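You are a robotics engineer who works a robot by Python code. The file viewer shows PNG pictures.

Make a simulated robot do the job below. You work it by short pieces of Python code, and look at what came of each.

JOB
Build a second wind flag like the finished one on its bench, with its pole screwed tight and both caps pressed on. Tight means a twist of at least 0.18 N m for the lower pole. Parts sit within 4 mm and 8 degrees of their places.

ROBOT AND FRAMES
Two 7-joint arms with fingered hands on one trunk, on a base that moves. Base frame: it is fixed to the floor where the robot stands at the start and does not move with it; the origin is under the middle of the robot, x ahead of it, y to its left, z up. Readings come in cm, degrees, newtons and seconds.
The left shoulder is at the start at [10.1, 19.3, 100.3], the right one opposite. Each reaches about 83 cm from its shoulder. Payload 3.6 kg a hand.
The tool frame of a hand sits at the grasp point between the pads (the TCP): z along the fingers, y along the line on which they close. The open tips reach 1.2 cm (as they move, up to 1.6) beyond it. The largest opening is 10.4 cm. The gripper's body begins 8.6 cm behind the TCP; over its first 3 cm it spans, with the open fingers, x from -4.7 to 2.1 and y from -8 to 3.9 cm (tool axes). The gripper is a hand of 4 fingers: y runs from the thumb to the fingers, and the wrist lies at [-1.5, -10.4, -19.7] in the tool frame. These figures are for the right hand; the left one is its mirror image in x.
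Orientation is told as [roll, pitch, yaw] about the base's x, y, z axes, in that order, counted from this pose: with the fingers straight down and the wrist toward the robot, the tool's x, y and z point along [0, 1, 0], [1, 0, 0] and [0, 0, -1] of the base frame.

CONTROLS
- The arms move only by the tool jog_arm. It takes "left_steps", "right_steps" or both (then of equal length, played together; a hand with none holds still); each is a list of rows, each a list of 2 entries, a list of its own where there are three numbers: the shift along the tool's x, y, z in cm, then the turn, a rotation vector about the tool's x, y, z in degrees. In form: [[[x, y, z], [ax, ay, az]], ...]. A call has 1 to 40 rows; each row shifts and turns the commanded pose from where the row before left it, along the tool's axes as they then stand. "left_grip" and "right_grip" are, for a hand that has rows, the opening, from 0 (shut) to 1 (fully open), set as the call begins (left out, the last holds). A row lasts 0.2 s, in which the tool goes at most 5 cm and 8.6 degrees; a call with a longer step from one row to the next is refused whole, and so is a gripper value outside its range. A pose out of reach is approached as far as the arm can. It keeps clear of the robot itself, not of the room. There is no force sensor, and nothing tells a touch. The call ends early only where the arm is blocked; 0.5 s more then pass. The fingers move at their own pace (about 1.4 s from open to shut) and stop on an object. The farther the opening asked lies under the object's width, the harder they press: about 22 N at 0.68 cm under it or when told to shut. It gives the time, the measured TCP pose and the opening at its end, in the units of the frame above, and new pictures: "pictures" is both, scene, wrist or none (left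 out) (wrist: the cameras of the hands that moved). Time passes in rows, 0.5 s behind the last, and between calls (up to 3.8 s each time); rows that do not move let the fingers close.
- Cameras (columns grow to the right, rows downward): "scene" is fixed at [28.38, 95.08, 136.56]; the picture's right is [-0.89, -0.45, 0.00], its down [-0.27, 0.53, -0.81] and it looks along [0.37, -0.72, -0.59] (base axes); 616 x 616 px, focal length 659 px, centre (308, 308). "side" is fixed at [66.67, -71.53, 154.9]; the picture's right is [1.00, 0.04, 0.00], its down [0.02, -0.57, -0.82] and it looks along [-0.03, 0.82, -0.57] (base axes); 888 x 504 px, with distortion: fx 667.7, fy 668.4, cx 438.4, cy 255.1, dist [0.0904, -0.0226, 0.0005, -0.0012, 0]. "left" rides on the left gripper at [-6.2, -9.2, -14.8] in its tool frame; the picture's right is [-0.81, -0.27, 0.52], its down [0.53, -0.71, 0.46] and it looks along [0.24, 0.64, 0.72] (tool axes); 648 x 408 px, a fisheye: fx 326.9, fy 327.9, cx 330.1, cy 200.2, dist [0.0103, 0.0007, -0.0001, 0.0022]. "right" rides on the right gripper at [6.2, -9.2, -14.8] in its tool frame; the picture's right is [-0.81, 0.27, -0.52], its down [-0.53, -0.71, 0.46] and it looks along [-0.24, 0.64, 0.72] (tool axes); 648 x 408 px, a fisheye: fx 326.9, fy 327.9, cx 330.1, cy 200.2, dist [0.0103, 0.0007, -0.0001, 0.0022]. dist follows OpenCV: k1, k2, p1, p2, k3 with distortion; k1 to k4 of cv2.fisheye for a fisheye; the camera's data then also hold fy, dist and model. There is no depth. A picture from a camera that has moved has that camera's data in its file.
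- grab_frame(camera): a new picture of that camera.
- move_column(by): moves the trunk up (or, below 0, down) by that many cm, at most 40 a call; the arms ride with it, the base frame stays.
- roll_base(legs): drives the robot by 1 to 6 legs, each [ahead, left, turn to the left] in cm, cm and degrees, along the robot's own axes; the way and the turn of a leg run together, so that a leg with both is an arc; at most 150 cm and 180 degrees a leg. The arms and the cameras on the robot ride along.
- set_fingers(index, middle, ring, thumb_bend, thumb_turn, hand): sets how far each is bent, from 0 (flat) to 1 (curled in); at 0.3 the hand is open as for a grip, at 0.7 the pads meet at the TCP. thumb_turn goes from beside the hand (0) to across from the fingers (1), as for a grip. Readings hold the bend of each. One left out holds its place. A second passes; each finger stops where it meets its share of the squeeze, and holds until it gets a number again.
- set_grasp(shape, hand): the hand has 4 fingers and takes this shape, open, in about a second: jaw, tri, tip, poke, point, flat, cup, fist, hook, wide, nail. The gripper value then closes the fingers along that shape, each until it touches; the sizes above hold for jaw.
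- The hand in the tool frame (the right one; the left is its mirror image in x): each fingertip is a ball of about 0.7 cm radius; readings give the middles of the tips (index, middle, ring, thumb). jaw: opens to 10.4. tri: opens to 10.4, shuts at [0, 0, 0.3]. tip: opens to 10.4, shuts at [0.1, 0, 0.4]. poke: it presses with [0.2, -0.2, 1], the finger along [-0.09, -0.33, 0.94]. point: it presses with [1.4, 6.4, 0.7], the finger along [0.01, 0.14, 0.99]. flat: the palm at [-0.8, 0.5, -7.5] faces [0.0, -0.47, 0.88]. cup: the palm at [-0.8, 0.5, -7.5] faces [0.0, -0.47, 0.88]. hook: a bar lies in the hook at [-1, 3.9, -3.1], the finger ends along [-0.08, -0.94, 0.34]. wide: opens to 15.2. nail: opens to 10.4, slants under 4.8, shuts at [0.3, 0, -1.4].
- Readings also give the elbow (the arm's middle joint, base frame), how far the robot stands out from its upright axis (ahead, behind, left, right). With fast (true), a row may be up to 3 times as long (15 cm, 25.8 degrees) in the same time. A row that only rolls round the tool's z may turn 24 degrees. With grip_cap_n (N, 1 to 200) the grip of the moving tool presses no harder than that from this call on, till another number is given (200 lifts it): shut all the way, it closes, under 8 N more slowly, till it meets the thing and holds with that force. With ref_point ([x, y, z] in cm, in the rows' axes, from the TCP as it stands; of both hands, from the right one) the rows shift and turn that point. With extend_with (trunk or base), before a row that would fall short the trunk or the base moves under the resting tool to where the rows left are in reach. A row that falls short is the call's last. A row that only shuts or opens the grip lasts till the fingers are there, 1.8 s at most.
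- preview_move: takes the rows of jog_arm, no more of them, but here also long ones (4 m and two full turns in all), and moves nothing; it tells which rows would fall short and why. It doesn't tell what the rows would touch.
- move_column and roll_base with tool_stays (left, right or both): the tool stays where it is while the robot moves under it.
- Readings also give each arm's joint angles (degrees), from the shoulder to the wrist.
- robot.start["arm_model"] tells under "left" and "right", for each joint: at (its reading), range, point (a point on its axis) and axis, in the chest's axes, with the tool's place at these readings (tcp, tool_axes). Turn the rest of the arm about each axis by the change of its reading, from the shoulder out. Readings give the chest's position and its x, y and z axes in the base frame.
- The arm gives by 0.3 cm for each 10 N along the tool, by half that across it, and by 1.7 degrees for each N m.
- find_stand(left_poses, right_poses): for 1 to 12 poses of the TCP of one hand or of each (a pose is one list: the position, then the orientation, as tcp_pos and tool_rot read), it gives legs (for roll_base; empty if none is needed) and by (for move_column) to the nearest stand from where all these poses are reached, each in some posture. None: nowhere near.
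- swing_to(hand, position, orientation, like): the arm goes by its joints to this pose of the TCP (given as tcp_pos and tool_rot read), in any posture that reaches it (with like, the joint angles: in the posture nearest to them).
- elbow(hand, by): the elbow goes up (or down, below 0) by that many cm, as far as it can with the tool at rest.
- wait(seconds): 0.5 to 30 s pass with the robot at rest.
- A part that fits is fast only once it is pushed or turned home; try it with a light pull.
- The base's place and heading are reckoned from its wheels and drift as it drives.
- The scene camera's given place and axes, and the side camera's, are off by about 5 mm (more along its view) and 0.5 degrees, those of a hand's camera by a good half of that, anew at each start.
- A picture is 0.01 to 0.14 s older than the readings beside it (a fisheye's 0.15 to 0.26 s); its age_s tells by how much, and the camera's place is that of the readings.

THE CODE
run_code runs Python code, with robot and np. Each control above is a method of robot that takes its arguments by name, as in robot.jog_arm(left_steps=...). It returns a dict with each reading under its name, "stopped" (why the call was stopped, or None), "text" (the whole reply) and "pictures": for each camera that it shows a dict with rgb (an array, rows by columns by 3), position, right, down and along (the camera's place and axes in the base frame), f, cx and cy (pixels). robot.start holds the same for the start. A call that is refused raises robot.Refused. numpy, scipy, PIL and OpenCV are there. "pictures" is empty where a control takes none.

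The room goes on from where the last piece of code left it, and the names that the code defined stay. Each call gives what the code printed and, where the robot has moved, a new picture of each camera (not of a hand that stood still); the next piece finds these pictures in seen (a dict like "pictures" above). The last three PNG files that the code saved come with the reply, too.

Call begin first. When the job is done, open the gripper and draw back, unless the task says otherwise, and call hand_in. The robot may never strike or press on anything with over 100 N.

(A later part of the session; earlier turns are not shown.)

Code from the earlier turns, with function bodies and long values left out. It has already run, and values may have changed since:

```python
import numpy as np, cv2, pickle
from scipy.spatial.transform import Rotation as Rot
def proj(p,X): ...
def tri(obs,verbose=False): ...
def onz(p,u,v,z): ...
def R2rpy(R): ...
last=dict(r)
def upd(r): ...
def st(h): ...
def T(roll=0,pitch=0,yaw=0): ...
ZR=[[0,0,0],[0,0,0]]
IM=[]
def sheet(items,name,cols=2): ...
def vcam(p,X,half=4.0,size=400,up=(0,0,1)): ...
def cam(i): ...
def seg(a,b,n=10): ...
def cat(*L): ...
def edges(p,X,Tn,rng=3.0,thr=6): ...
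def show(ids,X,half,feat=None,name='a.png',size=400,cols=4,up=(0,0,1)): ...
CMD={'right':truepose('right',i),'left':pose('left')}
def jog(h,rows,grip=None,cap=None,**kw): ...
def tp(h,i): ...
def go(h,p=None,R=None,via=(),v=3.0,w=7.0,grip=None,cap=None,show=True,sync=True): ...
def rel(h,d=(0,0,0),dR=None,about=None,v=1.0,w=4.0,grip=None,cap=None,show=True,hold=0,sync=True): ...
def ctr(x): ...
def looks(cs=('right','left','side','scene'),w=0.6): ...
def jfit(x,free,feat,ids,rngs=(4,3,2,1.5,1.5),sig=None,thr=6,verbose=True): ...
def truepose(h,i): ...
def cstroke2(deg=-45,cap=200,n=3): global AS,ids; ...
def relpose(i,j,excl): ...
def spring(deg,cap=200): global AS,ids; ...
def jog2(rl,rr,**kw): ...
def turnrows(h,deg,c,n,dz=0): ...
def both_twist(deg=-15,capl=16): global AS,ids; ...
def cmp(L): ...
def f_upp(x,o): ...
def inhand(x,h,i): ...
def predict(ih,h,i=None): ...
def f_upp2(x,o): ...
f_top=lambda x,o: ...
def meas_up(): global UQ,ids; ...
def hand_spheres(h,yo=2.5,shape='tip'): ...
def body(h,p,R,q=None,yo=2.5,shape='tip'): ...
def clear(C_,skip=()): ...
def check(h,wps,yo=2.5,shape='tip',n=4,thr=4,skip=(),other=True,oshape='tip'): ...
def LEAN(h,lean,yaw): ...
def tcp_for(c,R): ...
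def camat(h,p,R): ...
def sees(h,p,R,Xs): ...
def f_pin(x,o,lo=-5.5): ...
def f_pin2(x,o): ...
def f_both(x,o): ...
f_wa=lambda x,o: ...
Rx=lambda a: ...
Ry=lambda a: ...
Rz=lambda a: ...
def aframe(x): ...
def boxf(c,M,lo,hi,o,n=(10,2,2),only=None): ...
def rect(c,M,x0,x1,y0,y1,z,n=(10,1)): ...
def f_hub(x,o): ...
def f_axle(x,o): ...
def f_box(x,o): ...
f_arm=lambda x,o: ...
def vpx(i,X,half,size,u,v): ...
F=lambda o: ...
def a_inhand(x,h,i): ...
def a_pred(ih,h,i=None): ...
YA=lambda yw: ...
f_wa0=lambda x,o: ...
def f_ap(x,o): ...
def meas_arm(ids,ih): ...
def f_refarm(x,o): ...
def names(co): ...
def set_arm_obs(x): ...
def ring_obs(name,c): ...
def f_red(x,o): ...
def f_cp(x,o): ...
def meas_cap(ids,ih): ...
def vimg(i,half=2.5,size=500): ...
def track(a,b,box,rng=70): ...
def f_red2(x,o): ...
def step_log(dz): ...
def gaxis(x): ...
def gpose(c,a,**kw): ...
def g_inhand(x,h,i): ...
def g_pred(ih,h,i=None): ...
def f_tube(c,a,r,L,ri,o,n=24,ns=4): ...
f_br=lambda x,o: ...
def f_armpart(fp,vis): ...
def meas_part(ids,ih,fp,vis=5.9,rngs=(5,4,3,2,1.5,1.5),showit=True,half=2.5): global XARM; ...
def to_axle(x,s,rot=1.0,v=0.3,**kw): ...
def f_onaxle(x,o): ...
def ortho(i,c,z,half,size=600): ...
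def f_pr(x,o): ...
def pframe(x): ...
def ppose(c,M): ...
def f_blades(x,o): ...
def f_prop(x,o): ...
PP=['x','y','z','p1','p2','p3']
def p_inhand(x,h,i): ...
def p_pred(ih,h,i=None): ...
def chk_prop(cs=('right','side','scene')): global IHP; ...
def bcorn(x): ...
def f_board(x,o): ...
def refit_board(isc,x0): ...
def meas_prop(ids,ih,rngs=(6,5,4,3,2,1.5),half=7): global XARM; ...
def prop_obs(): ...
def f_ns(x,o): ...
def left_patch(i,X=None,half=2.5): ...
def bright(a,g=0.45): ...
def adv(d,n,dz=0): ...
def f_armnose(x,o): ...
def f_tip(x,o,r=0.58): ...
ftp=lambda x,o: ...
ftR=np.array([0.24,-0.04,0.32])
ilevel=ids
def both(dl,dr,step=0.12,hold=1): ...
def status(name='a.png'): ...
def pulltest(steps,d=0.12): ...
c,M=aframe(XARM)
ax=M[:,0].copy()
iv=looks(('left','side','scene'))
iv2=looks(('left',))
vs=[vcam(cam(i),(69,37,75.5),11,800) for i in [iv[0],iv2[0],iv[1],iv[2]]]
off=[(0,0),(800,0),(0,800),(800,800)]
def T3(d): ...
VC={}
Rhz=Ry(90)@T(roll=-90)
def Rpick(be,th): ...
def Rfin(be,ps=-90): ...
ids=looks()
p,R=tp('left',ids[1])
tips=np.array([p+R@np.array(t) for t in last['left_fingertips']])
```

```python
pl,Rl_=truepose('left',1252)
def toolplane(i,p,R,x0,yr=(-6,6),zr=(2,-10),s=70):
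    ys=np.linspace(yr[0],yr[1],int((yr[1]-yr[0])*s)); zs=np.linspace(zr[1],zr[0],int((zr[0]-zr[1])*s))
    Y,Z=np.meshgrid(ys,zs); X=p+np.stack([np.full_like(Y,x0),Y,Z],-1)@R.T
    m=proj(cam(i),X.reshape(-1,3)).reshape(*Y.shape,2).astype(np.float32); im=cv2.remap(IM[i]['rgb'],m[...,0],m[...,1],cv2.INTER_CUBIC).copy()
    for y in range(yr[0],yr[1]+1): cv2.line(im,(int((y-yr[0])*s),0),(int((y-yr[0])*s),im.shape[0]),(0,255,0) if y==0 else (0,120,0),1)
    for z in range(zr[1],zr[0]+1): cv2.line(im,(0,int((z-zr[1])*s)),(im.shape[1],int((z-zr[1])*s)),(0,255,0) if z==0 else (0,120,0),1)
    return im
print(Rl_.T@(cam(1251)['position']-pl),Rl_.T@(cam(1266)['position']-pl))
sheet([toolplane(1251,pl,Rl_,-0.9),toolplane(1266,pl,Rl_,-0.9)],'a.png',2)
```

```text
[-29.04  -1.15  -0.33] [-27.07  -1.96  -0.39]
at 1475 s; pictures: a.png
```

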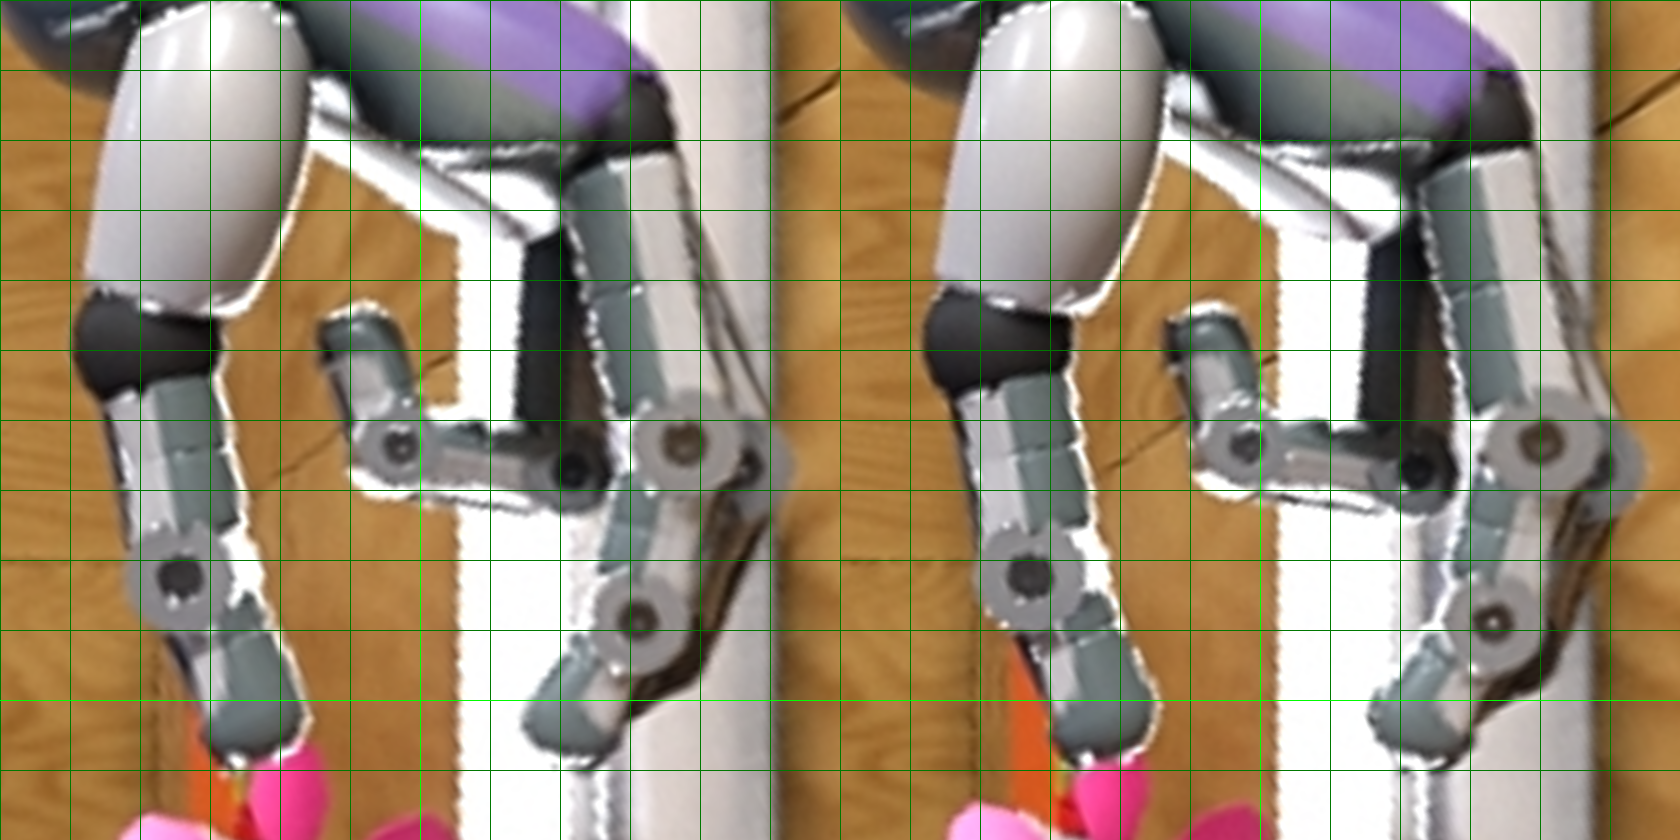

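```python
upd(robot.set_grasp(shape='tri',hand='left')); jog('left',[ZR]*6,grip=0.3,cap=15); print(last['left_fingertips'])
upd(robot.set_grasp(shape='poke',hand='right')); jog('right',[ZR]*5,grip=0.0,cap=200); print(last['right_fingertips'])
RV=T(yaw=25)
ppress=np.array([65.0,28.6,76.45]); pr=ppress+np.array([0,0,1.5])-RV@ftR
wr=[((72,-19,95),Ry(5)@T(roll=45)),((68,-4,90),T(roll=5,yaw=10)),((66,20,85),RV),(pr+np.array([0,0,3]),RV),(pr,RV)]
check('right',wr,yo=0.5,thr=6,oshape='tri')
sees('right',pr,RV,[(70,42,80),(74.5,43,80),(62,28,75),(62,40,79),(70,47,82)])
sees('right',pr,T(yaw=45),[(70,42,80),(74.5,43,80),(62,28,75),(62,40,79),(70,47,82)])
```

```text
[[-0.81, 2.28, 0.41], [0.96, 2.29, 0.42], [2.47, -0.7, -5.45], [0.0, -2.29, 0.36]]
[[0.17, 0.01, 0.32], [-0.91, -0.42, -4.74], [-2.48, -0.77, -5.44], [0.6, -0.4, -4.12]]
[ 72. -19.  95.] q [ 55.  73. -14. 112.  97. -56.  40.] err 0.01 {'mp3': (5.8, 0), 'mp4': (5.8, 0)}
[68. -4. 90.] q [ 84.  42. -48. 134.  45. -97.  60.] err 0.01 {'mp3': (5.7, 2), 'mp4': (5.7, 2)}
[66. 20. 85.] q [ 91.   2. -72. 108.  28. -97.  61.] err 0.01 {}
[65.14 28.4  81.27] q [ 90. -11. -78.  91.  23. -91.  63.] err 0.00 {'board': (5.1, 5), 'vane': (4.0, 0)}
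[65.14 28.4  78.27] q [ 87. -10. -81.  89.  21. -87.  64.] err 0.00 {'table': (3.0, 0), 'board': (3.8, 5), 'vane': (1.0, 0)}
cam [53.9 30.1 93.2] [(263, 56, 'ok', 23.9), (297, 42, 'ok', 27.6), (273, 310, 'ok', 20.0), (173, 114, 'ok', 19.1), (238, -5, 'OUT', 25.9)]
cam [54.  26.2 93.2] [(323, 71, 'ok', 26.1), (358, 70, 'ok', 29.6), (262, 295, 'ok', 20.0), (227, 92, 'ok', 21.4), (313, 14, 'ok', 28.5)]
at 1481 s; pictures: scene, right, left, side
```

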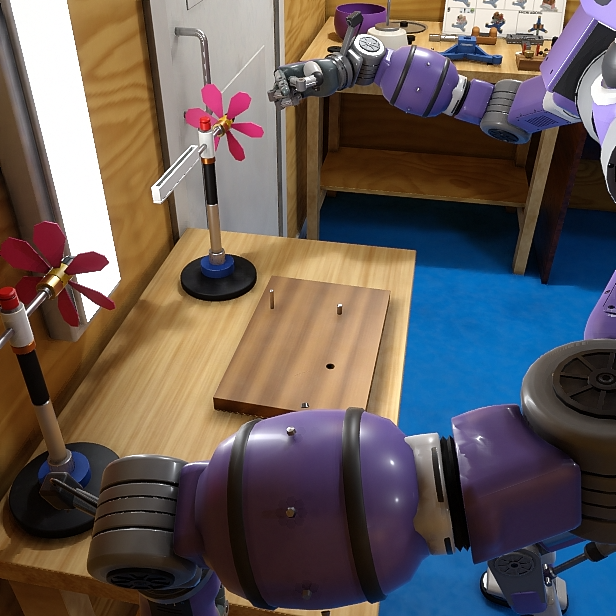

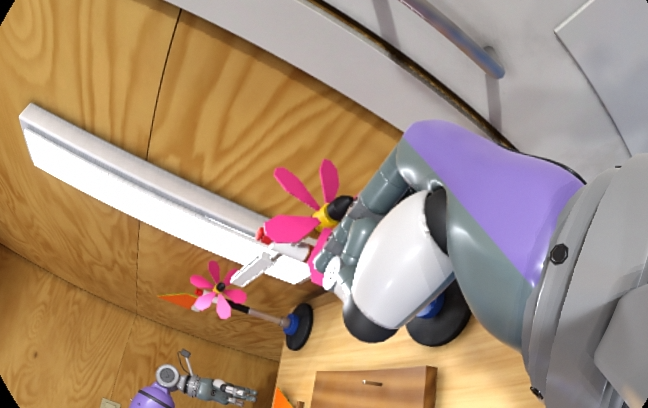

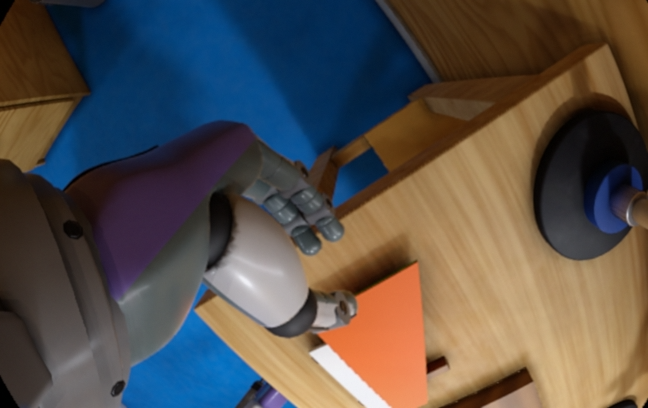

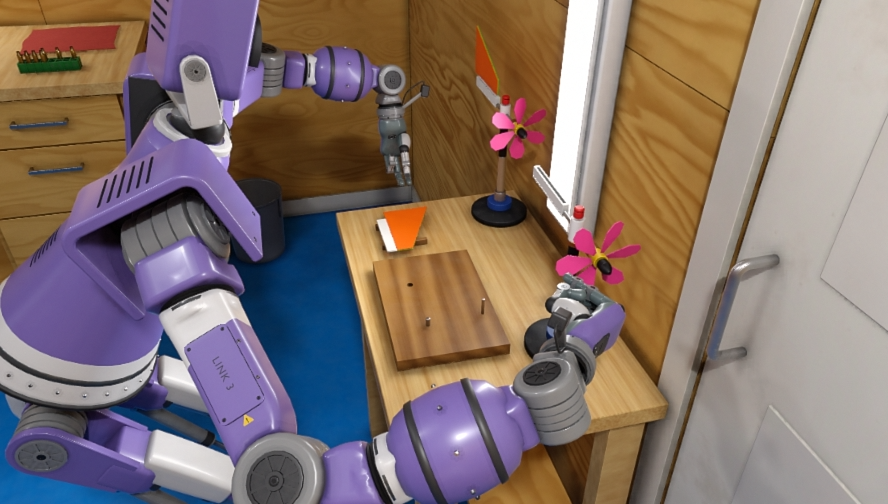

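```python
RV=T(yaw=45); pr=ppress+np.array([0,0,1.5])-RV@ftR
go('right',(72,-19,95),Ry(5)@T(roll=45),v=2.0,w=6)
upd(robot.elbow(hand='right',by=8)); st('right')
go('right',(66,20,85),RV,via=[((68,-4,90),T(roll=5,yaw=15))],v=2.5,w=6)
go('right',pr+np.array([0,0,0.3]),RV,via=[(pr+np.array([0,0,3]),RV)],v=1.5)
ids=looks()
p,R=tp('right',ids[0]); print('tip',p+R@ftR)
```

```text
right p [ 72.04 -18.76  94.78] rpy [44.6  5.  -0.1] w 0.02 q [ 54.8  73.  -14.7 112.8  96.2 -54.7  40.8] elb [ 36.3  -44.02 102.29]
right p [ 71.93 -18.84  94.31] rpy [44.6  5.2 -0.2] w 0.02 q [109.6  84.  -80.1 112.8 108.6 -39.3  36.1] elb [ 36.06 -44.84 109.46]
right p [66.04 19.99 84.42] rpy [-0.5  0.3 45.1] w 0.02 q [114.4  10.5 -93.2 108.2  49.7 -67.6  59.7] elb [ 60.98 -17.23 105.71]
right p [65.29 28.38 77.83] rpy [-0.5  0.3 45.1] w 0.02 q [101.5  -4.9 -92.4  89.6  39.  -67.1  56.2] elb [58.8  -8.76 98.77]
  !! off command right [ 0.09 -0.08 -0.74] [-0.57 -0.14  0.1 ]
loc 1398 right [ 0.02  0.04  0.13  0.06 -0.07  0.26] n 62 / 63
loc 1399 left [ 0.3   0.31  0.08 -0.09 -0.04 -0.03] n 67 / 82
right true [65.4  28.39 77.8 ] [-0.11  0.25 44.98] true-cmd [ 0.2  -0.07 -0.77] [-0.25  0.1  -0.02]
tip [65.2  28.53 77.48]
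at 1493 s; pictures: scene, right, side
```

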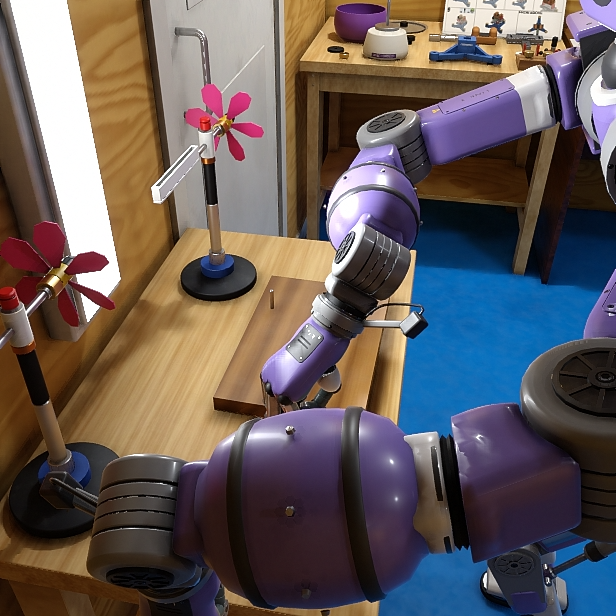

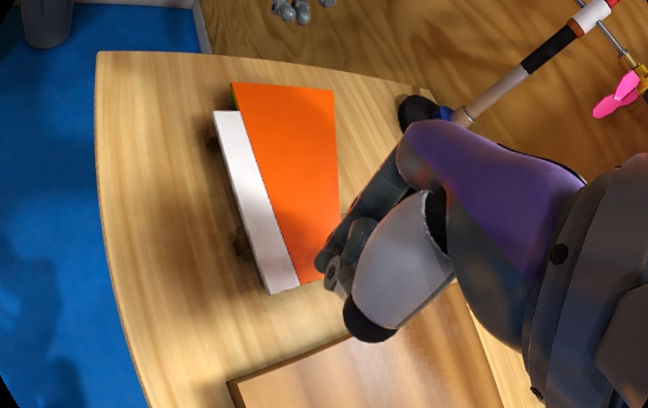

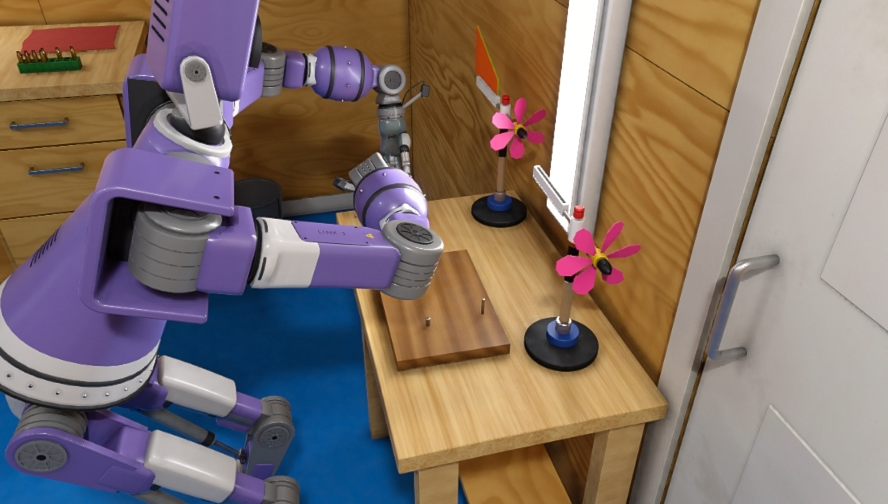

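```python
VS=dict(L=16.0,Lt=13.0,ht=2.15,h0=5.55,h1=12.55,t=0.3)
def vpoly(s): return np.array([(0,0),(s['Lt'],0),(s['Lt'],s['ht']),(s['L'],s['ht']),(s['L'],s['h1']),(0,s['h0']),(0,s['ht'])],float)
def f_vane(x,o,hide_tab=0.0):
    s={**VS,**{k:x[k] for k in VS if k in x}}; c,M=pframe(x); Q=vpoly(s); M0=x['M0']
    ol=M0.T@(o-np.array(x.get('c0',c))); sg=1 if ol[2]>0 else -1
    W=lambda q,z:c+M@np.array([q[0],q[1],z]); L=[]; Q0=vpoly(VS)
    for k in range(7):
        a,b=Q[k],Q[(k+1)%7]; a0,b0=Q0[k],Q0[(k+1)%7]; n=max(3,int(np.linalg.norm(b0-a0)*1.6)); d=b0-a0; nrm=np.array([d[1],-d[0]])
        if hide_tab and k in(0,1,6): continue
        L.append(seg(W(a,sg*s['t']/2),W(b,sg*s['t']/2),n))
        if nrm@(ol[:2]-a0)>0: L.append(seg(W(a,-sg*s['t']/2),W(b,-sg*s['t']/2),n))
    L.append(seg(W(Q[6],sg*s['t']/2),W(Q[2],sg*s['t']/2),18))
    return cat(*L)
Mv=np.array([[0,1,0],[1,0,0],[0,0,-1]],float).T
xv=ppose((61.95,27.72,75.72),Mv); xv.update(VS); xv['c0']=ctr(xv)
vids=[iv[0],iv2[0],ids[0],ids[1],1395,ilevel[3],iv[1]]
xv=jfit(xv,PP+list(VS),f_vane,vids,rngs=(3,2,1.5,1.5),sig=dict(x=.2,y=.2,z=.2,p1=.02,p2=.02,p3=.02,L=.2,Lt=.2,ht=.1,h0=.2,h1=.2,t=.05))
show(vids[:4],(67.5,36,75.7),10,lambda o:f_vane(xv,o),name='a.png',size=800,cols=2)
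```

```text
{'x': 61.991, 'y': 27.726, 'z': 75.817, 'p1': 0.0, 'p2': 0.002, 'p3': -0.0, 'L': 15.99, 'Lt': 12.995, 'ht': 2.105, 'h0': 5.555, 'h1': 12.505, 't': 0.052} sd 0.019 med 0.13 n 1574 / 1794
at 1493 s; pictures: a.png
```

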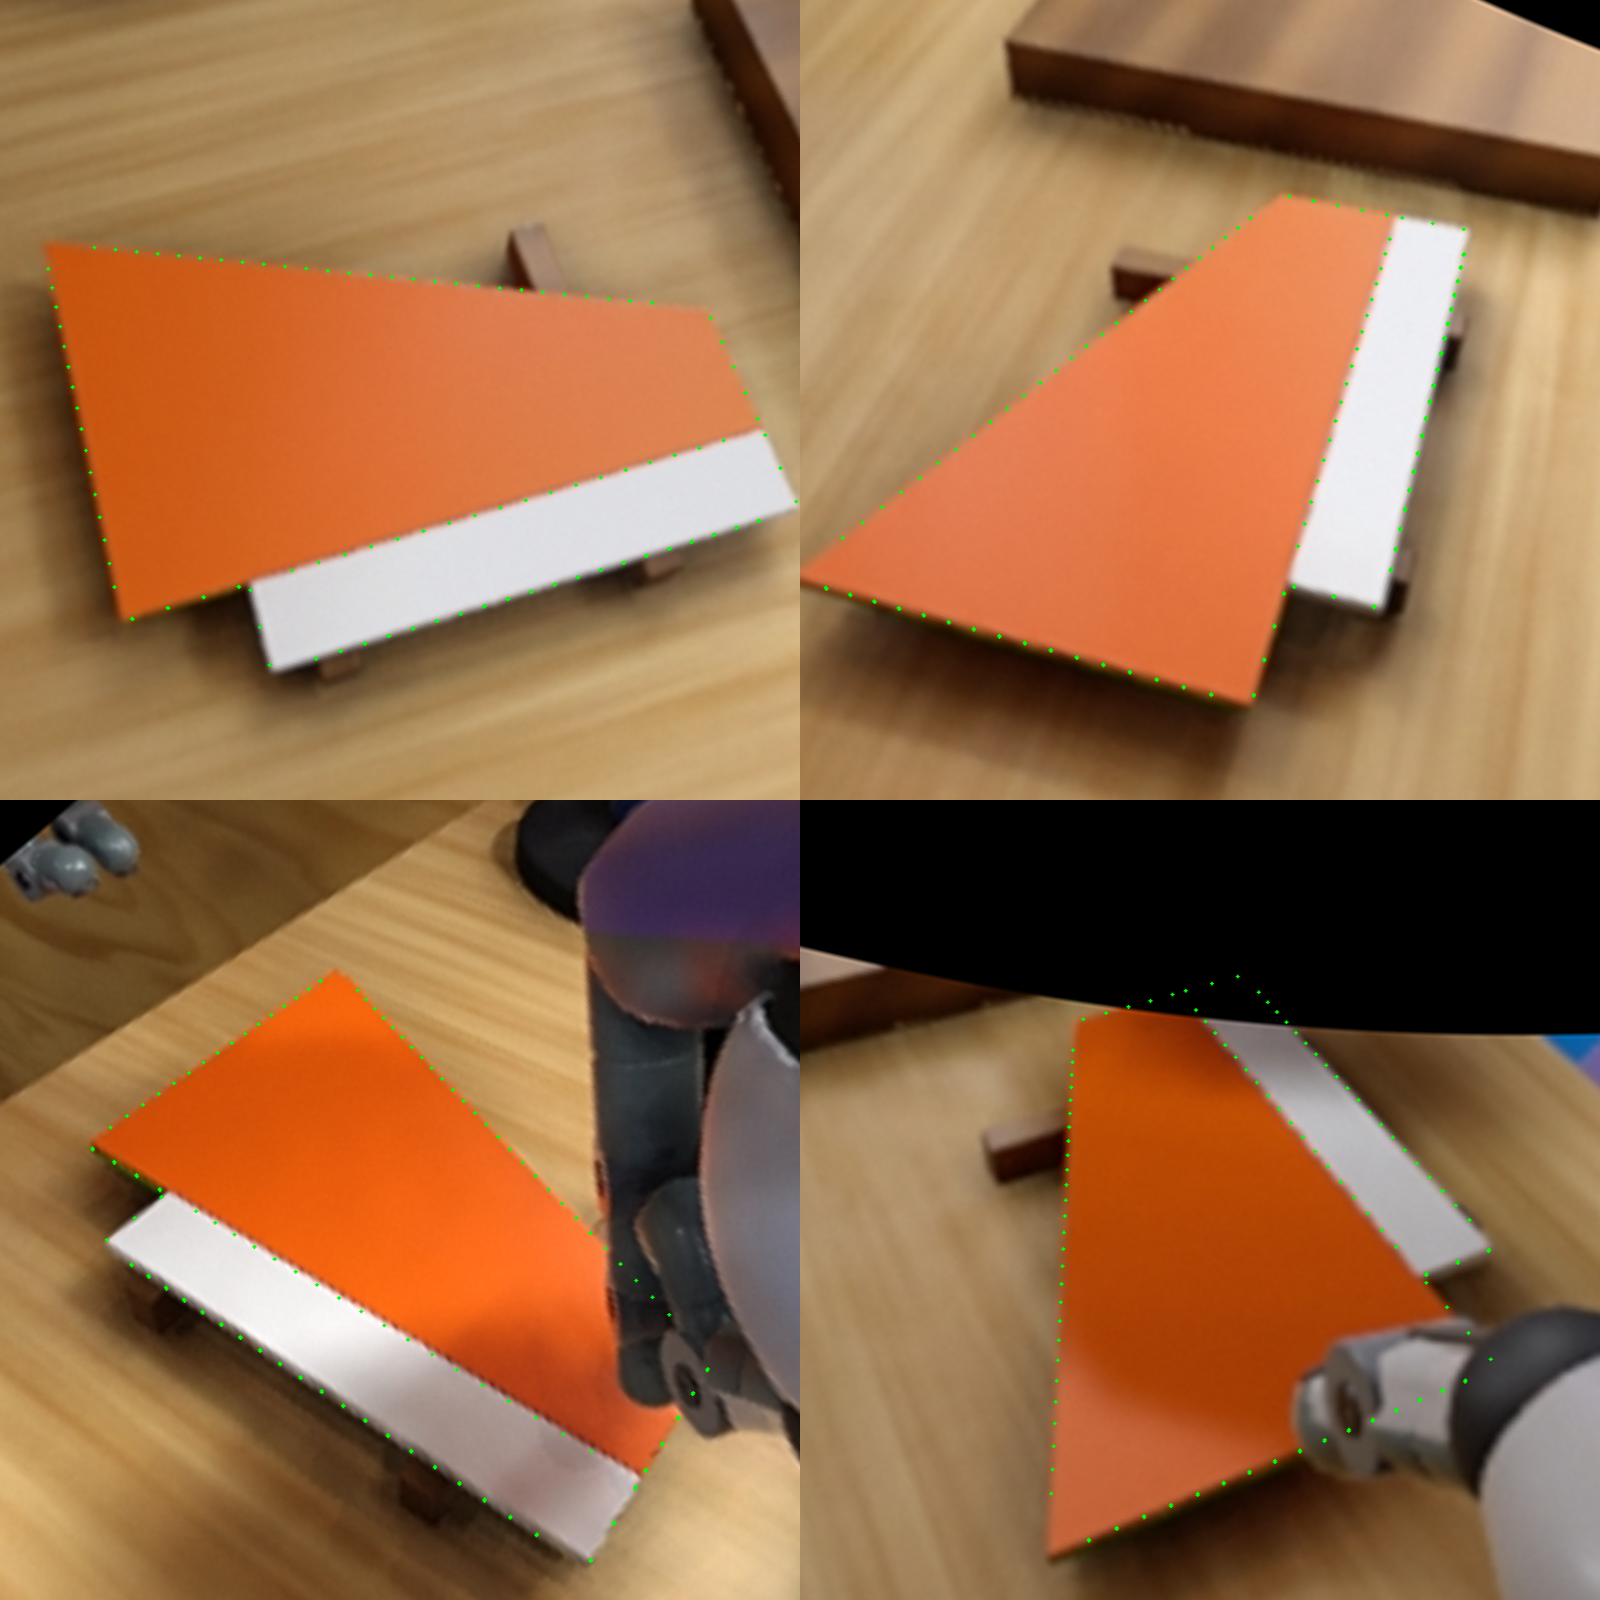

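```python
VS=dict(L=16.0,Lt=13.0,ht=2.1,h0=5.55,h1=12.5)
def f_vane(x,o,hide=()):
    c,M=pframe(x); Q=vpoly(VS); W=lambda q:c+M@np.array([q[0],q[1],0]); L=[]
    for k in range(7):
        if k in hide: continue
        a,b=Q[k],Q[(k+1)%7]; L.append(seg(W(a),W(b),max(3,int(np.linalg.norm(b-a)*1.6))))
    L.append(seg(W(Q[6]),W(Q[2]),18))
    return cat(*L)
xv0=ppose((61.99,27.73,75.84),Mv)
def vtilt(phi,x0=xv0):
    c,M=pframe(x0); pv=np.array([65,30.8,75.55]); dR=Rx(phi); return ppose(pv+dR@(c-pv),dR@M)
def score(x,f,ids,rng=1.2):
    s=0
    for i in ids:
        p=cam(i); t,nn,ok=edges(p,*f(x,p['position']),rng,10); s+=ok.sum()
    return s
VSG=dict(x=.3,y=.3,z=.3,p1=.05,p2=.05,p3=.05)
def meas_tilt(showit=True):
    ids=looks(('right','left'))
    ph=max(np.arange(0,30,0.5),key=lambda a:score(vtilt(a),f_vane,ids))
    x=jfit(vtilt(ph),PP,f_vane,ids,rngs=(5,3,2,1.5,1.5),sig=VSG); c,M=pframe(x)
    p,R=truepose('right',ids[0]); print('search',ph,'tilt %.1f roll %.1f yaw %.1f'%(np.degrees(np.arcsin(M[2,0])),np.degrees(np.arcsin(M[2,1])),np.degrees(np.arcsin(M[0,0]))),'D',c,'tip',p+R@ftR)
    if showit: show(ids,(67.5,36,77),10,lambda o:f_vane(x,o),name='a.png',size=700,cols=2)
    return x,ids
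rel('right',(-0.1,0.05,-0.85),v=0.3,show=False,sync=False,hold=1)
rel('right',(0,-0.05,-0.55),v=0.08,show=False,sync=False,hold=1)
xv,ids=meas_tilt()
```

```text
loc 1402 right [ 0.01  0.12  0.17 -0.08 -0.15  0.25] n 56 / 63
loc 1403 left [ 0.29  0.31  0.09 -0.07 -0.04 -0.02] n 69 / 81
{'x': 62.01, 'y': 27.764, 'z': 75.196, 'p1': 0.004, 'p2': 0.001, 'p3': 0.001} sd 0.03 med 0.21 n 259 / 296
search 12.5 tilt 12.5 roll -0.2 yaw 0.0 D [62.01 27.76 75.2 ] tip [64.86 28.59 76.22]
at 1497 s; pictures: scene, right, side, a.png
```

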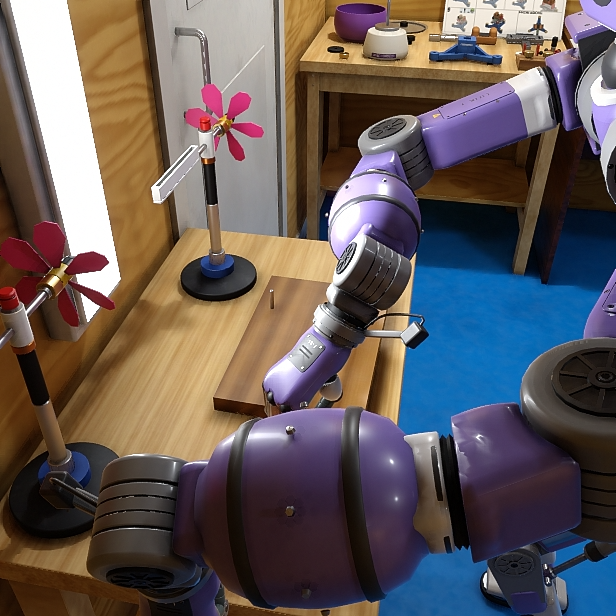

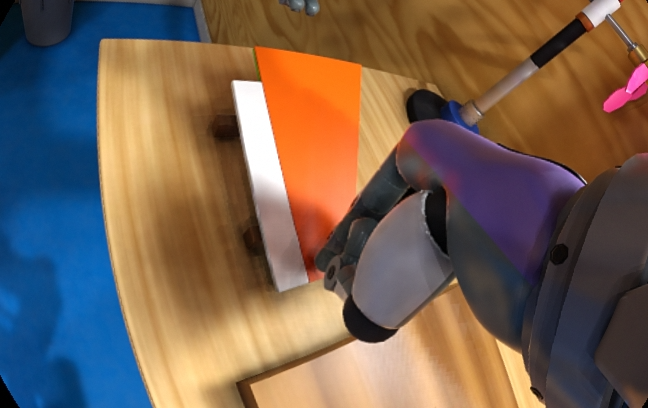

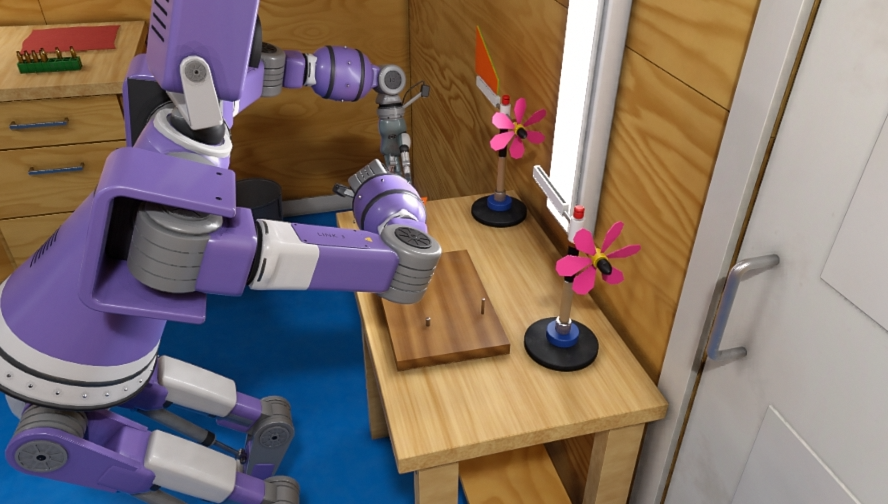

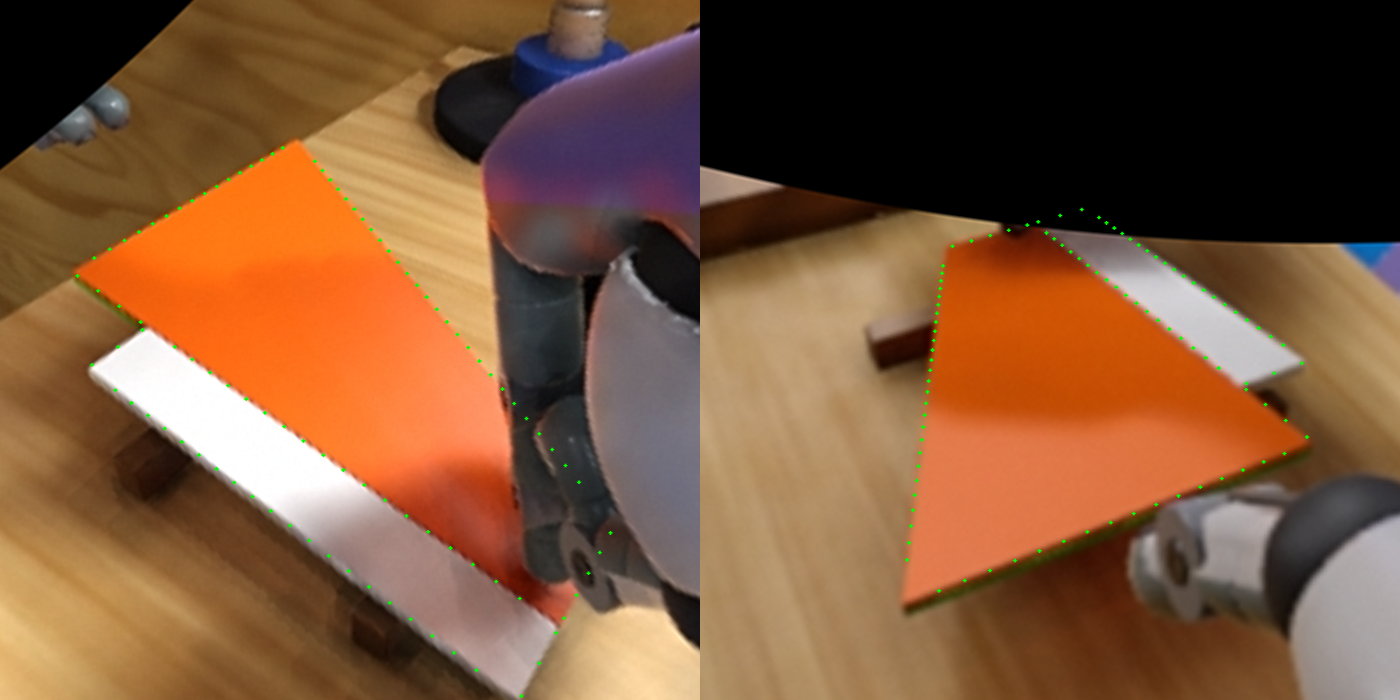

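```python
rel('right',(0,-0.05,-0.33),v=0.06,show=False,sync=False,hold=1)
xv,ids=meas_tilt(False)
cv_,Mv_=pframe(xv)
# tool: z along -e1, y along green normal (e3), x = y cross z
def Rgrip(M): 
    z=-M[:,0]; y=M[:,2]; return np.stack([np.cross(y,z),y,z],1)
RGv=Rgrip(Mv_); GA,GB=14.5,8.5
pgv=cv_+Mv_@np.array([GA,GB,0.15]); print(pgv,R2rpy(RGv))
offL=np.array([-0.18,0.15,0.07])
check('left',[(pgv+Mv_[:,0]*4-offL,RGv),(pgv-offL,RGv)],yo=2.3,shape='tri',thr=6,skip=('vane',))
go('left',pgv+Mv_[:,0]*3.5-offL,RGv,v=1.0,w=3)
xv,ids=meas_tilt()
cv_,Mv_=pframe(xv); p,R=tp('left',ids[1]); print('TCP in vane frame',Mv_.T@(p-cv_))
```

```text
loc 1404 right [-0.05  0.04 -0.    0.05 -0.13  0.21] n 58 / 62
loc 1405 left [ 0.29  0.32  0.08 -0.09 -0.05 -0.04] n 67 / 83
{'x': 62.056, 'y': 27.805, 'z': 74.906, 'p1': 0.004, 'p2': -0.004, 'p3': 0.004} sd 0.029 med 0.24 n 269 / 311
search 19.0 tilt 18.8 roll -0.3 yaw 0.2 D [62.06 27.81 74.91] tip [64.99 28.51 75.88]
[70.61 41.56 79.38] [ 0.94 71.24 90.74]
[70.81 45.2  80.6 ] q [104.  69. -91.  59. 128. -81.  71.] err 0.00 {'table': (2.8, 1)}
[70.79 41.41 79.31] q [103.  70. -91.  68. 127. -75.  76.] err 0.00 {'table': (1.4, 2)}
left p [70.73 45.37 80.44] rpy [-0.1 70.8 90. ] w 3.03 q [103.4  69.7 -89.8  59.4 127.1 -80.3  70.8] elb [ 42.71  52.66 105.84]
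  !! off command left [-0.08  0.64  0.  ] [ 0.44 -0.33  0.24]
loc 1406 right [-0.06  0.04 -0.01  0.05 -0.12  0.22] n 56 / 60
loc 1407 left [ 0.29  0.22  0.05 -0.13 -0.19  0.11] n 175 / 195
{'x': 62.006, 'y': 27.867, 'z': 74.764, 'p1': 0.001, 'p2': -0.014, 'p3': 0.005} sd 0.033 med 0.23 n 330 / 388
search 22.0 tilt 21.2 roll -0.2 yaw 0.3 D [62.01 27.87 74.76] tip [64.92 28.51 75.91]
left true [70.74 44.9  80.51] [ 0.76 70.75 90.65] true-cmd [-0.07  0.17  0.07] [ 0.49 -0.05  0.08]
TCP in vane frame [18.    8.65  0.8 ]
at 1502 s; pictures: scene, left, side, a.png
```

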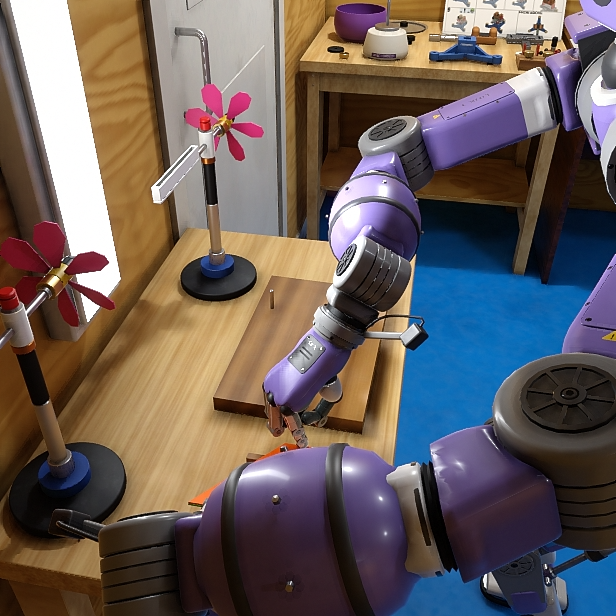

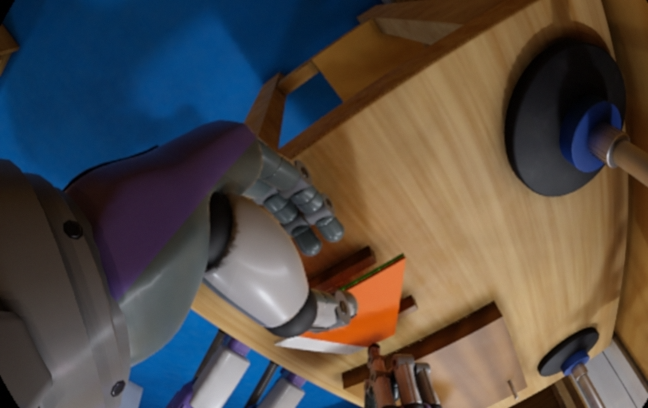

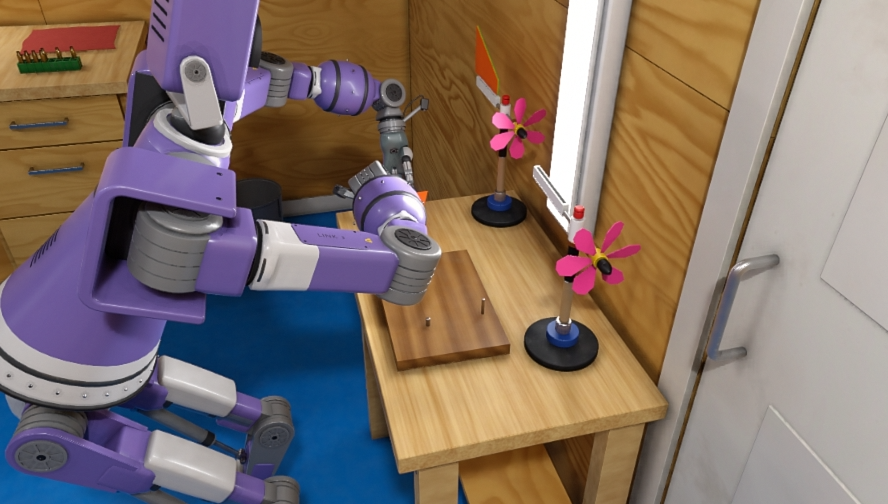

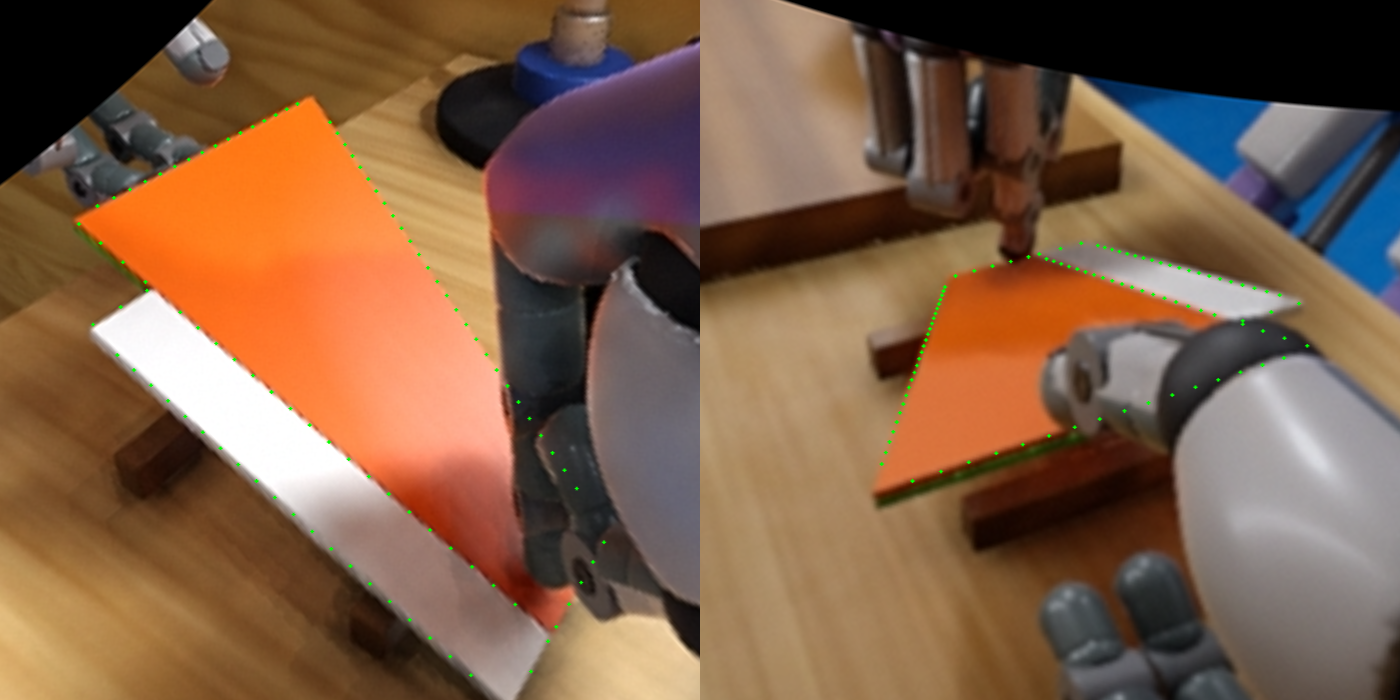

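```python
RGv=Rgrip(Mv_); p0=CMD['left'][0]
go('left',p0+Mv_@np.array([GA-18.0,GB-8.65,0.15-0.8]),RGv,via=[(p0+Mv_@np.array([-0.3,GB-8.65,0.15-0.8]),RGv)],v=0.5,w=2)
xv,ids=meas_tilt()
cv_,Mv_=pframe(xv); p,R=tp('left',ids[1]); print('TCP in vane frame',Mv_.T@(p-cv_), np.degrees(Rot.from_matrix(R.T@Rgrip(Mv_)).as_rotvec()))
```

```text
left p [70.4  41.84 79.78] rpy [-0.3 68.3 89.7] w 3.03 q [103.4  72.1 -89.8  71.5 122.8 -74.   79.4] elb [ 41.84  52.9  106.4 ]
  !! off command left [-0.24  0.61  0.  ] [ 0.48 -0.3   0.21]
loc 1408 right [-0.06  0.04  0.    0.06 -0.12  0.19] n 58 / 62
loc 1409 left [ 0.32  0.27  0.11 -0.07 -0.2   0.12] n 159 / 185
{'x': 61.978, 'y': 27.916, 'z': 74.664, 'p1': 0.002, 'p2': -0.0, 'p3': 0.007} sd 0.029 med 0.23 n 333 / 385
search 23.5 tilt 23.5 roll -0.3 yaw 0.4 D [61.98 27.92 74.66] tip [64.9  28.52 75.91]
left true [70.53 41.39 79.92] [ 0.38 68.29 90.21] true-cmd [-0.12  0.16  0.15] [ 0.49 -0.04  0.1 ]
TCP in vane frame [14.51  8.45  0.53] [-1.78  0.22 -0.03]
at 1505 s; pictures: scene, left, side, a.png
```

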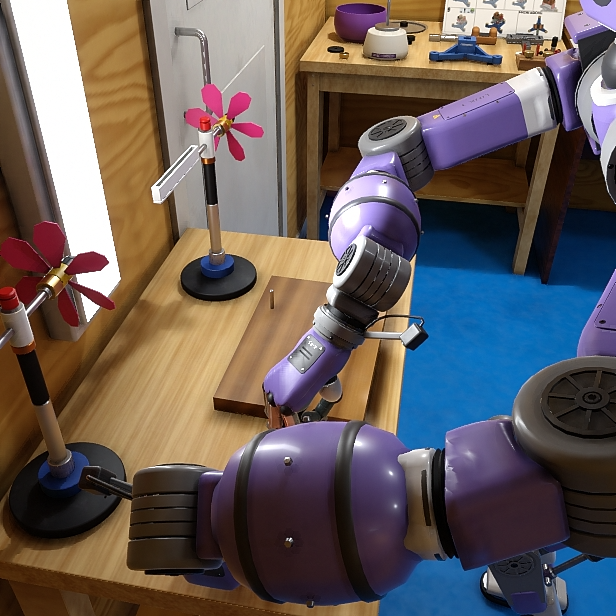

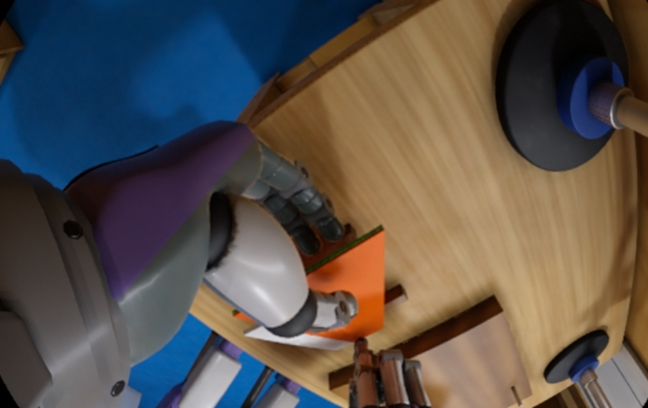

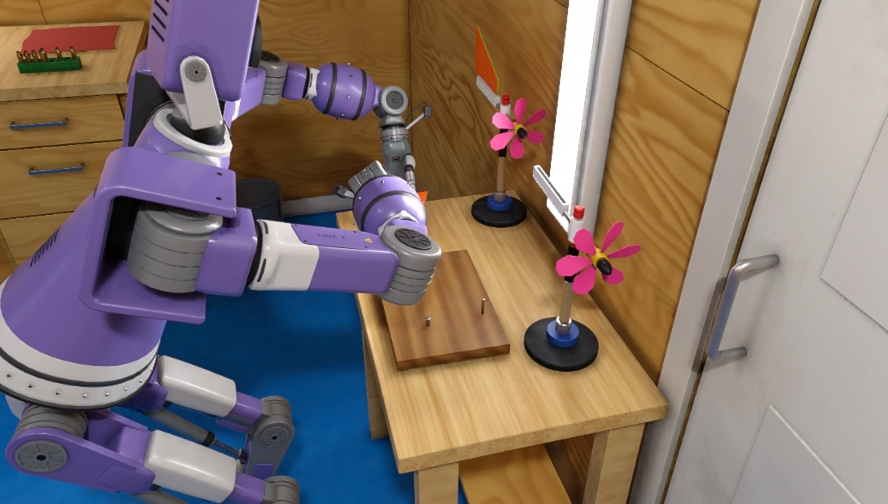

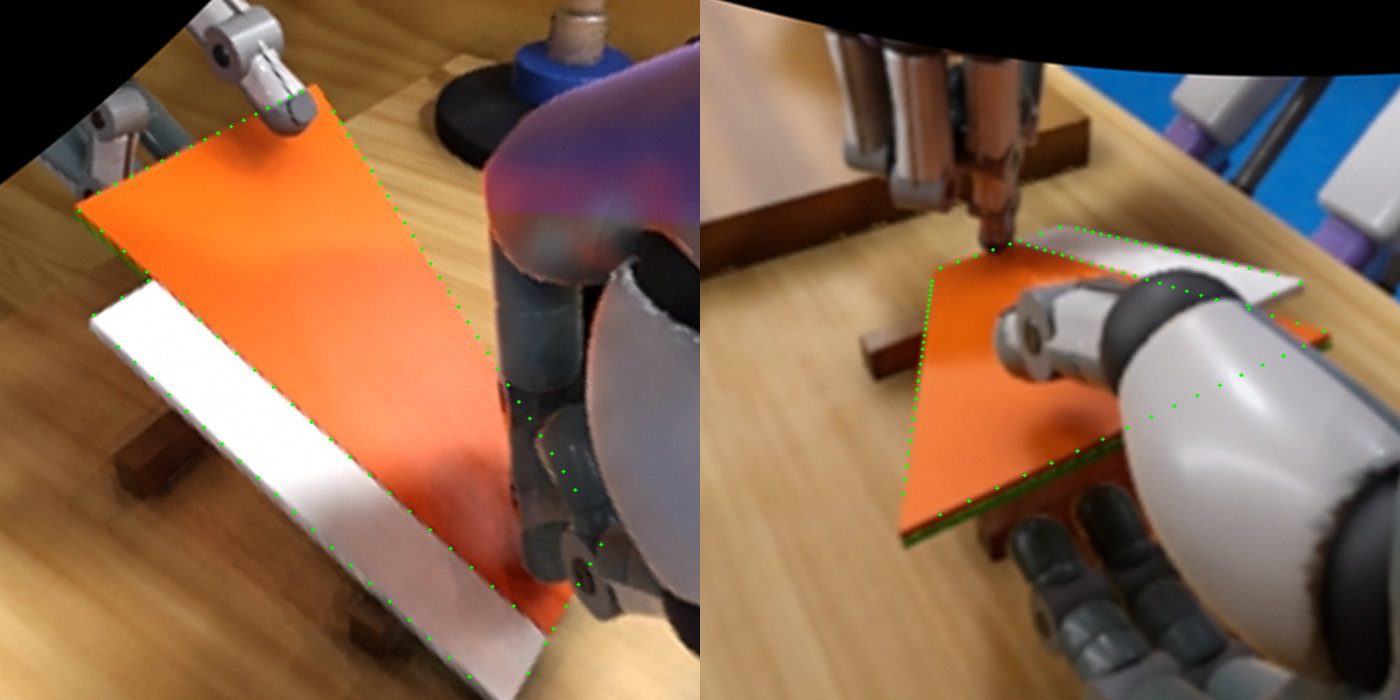

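```python
rel('left',-Mv_[:,2]*0.2,v=0.3,show=False,sync=False)
jog('left',[ZR]*7,grip=0.0,cap=20); print(last['left_gripper_width'],last['left_fingertips'])
xv,ids=meas_tilt(False)
rel('right',(0,0,1.5),v=0.3,show=False,sync=False,hold=1)
xv,ids=meas_tilt()
ihv=p_inhand(xv,'left',ids[1]); print(ihv, last['left_fingertips'])
```

```text
0.01 [[-0.95, 0.41, 0.33], [0.84, 0.49, 0.3], [2.49, -0.48, -6.5], [-0.03, -0.95, 0.19]]
loc 1410 right [-0.06  0.03 -0.    0.05 -0.12  0.21] n 53 / 58
loc 1411 left [ 0.26  0.31  0.04 -0.12 -0.16  0.05] n 153 / 179
{'x': 62.198, 'y': 27.646, 'z': 74.667, 'p1': -0.035, 'p2': -0.039, 'p3': -0.018} sd 0.034 med 0.24 n 289 / 362
search 25.0 tilt 22.8 roll 2.3 yaw -1.0 D [62.2  27.65 74.67] tip [64.99 28.51 75.9 ]
loc 1412 right [-0.06  0.06  0.08 -0.06 -0.19  0.28] n 49 / 51
loc 1413 left [ 0.27  0.31  0.03 -0.14 -0.18  0.05] n 152 / 179
{'x': 62.248, 'y': 27.6, 'z': 75.001, 'p1': -0.102, 'p2': -0.078, 'p3': -0.014} sd 0.035 med 0.21 n 294 / 346
search 23.0 tilt 18.5 roll 5.8 yaw -0.6 D [62.25 27.6  75.  ] tip [65.05 28.55 77.36]
(array([ 8.32, -0.39, 14.68]), array([[ 0.01, -0.99, -0.1 ],
       [ 0.06, -0.1 ,  0.99],
       [-1.  , -0.02,  0.06]])) [[-0.94, 0.33, 0.41], [0.6, 0.53, 0.37], [2.49, -0.45, -6.46], [-0.02, -0.94, 0.3]]
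at 1512 s; pictures: scene, right, left, side, a.png
```

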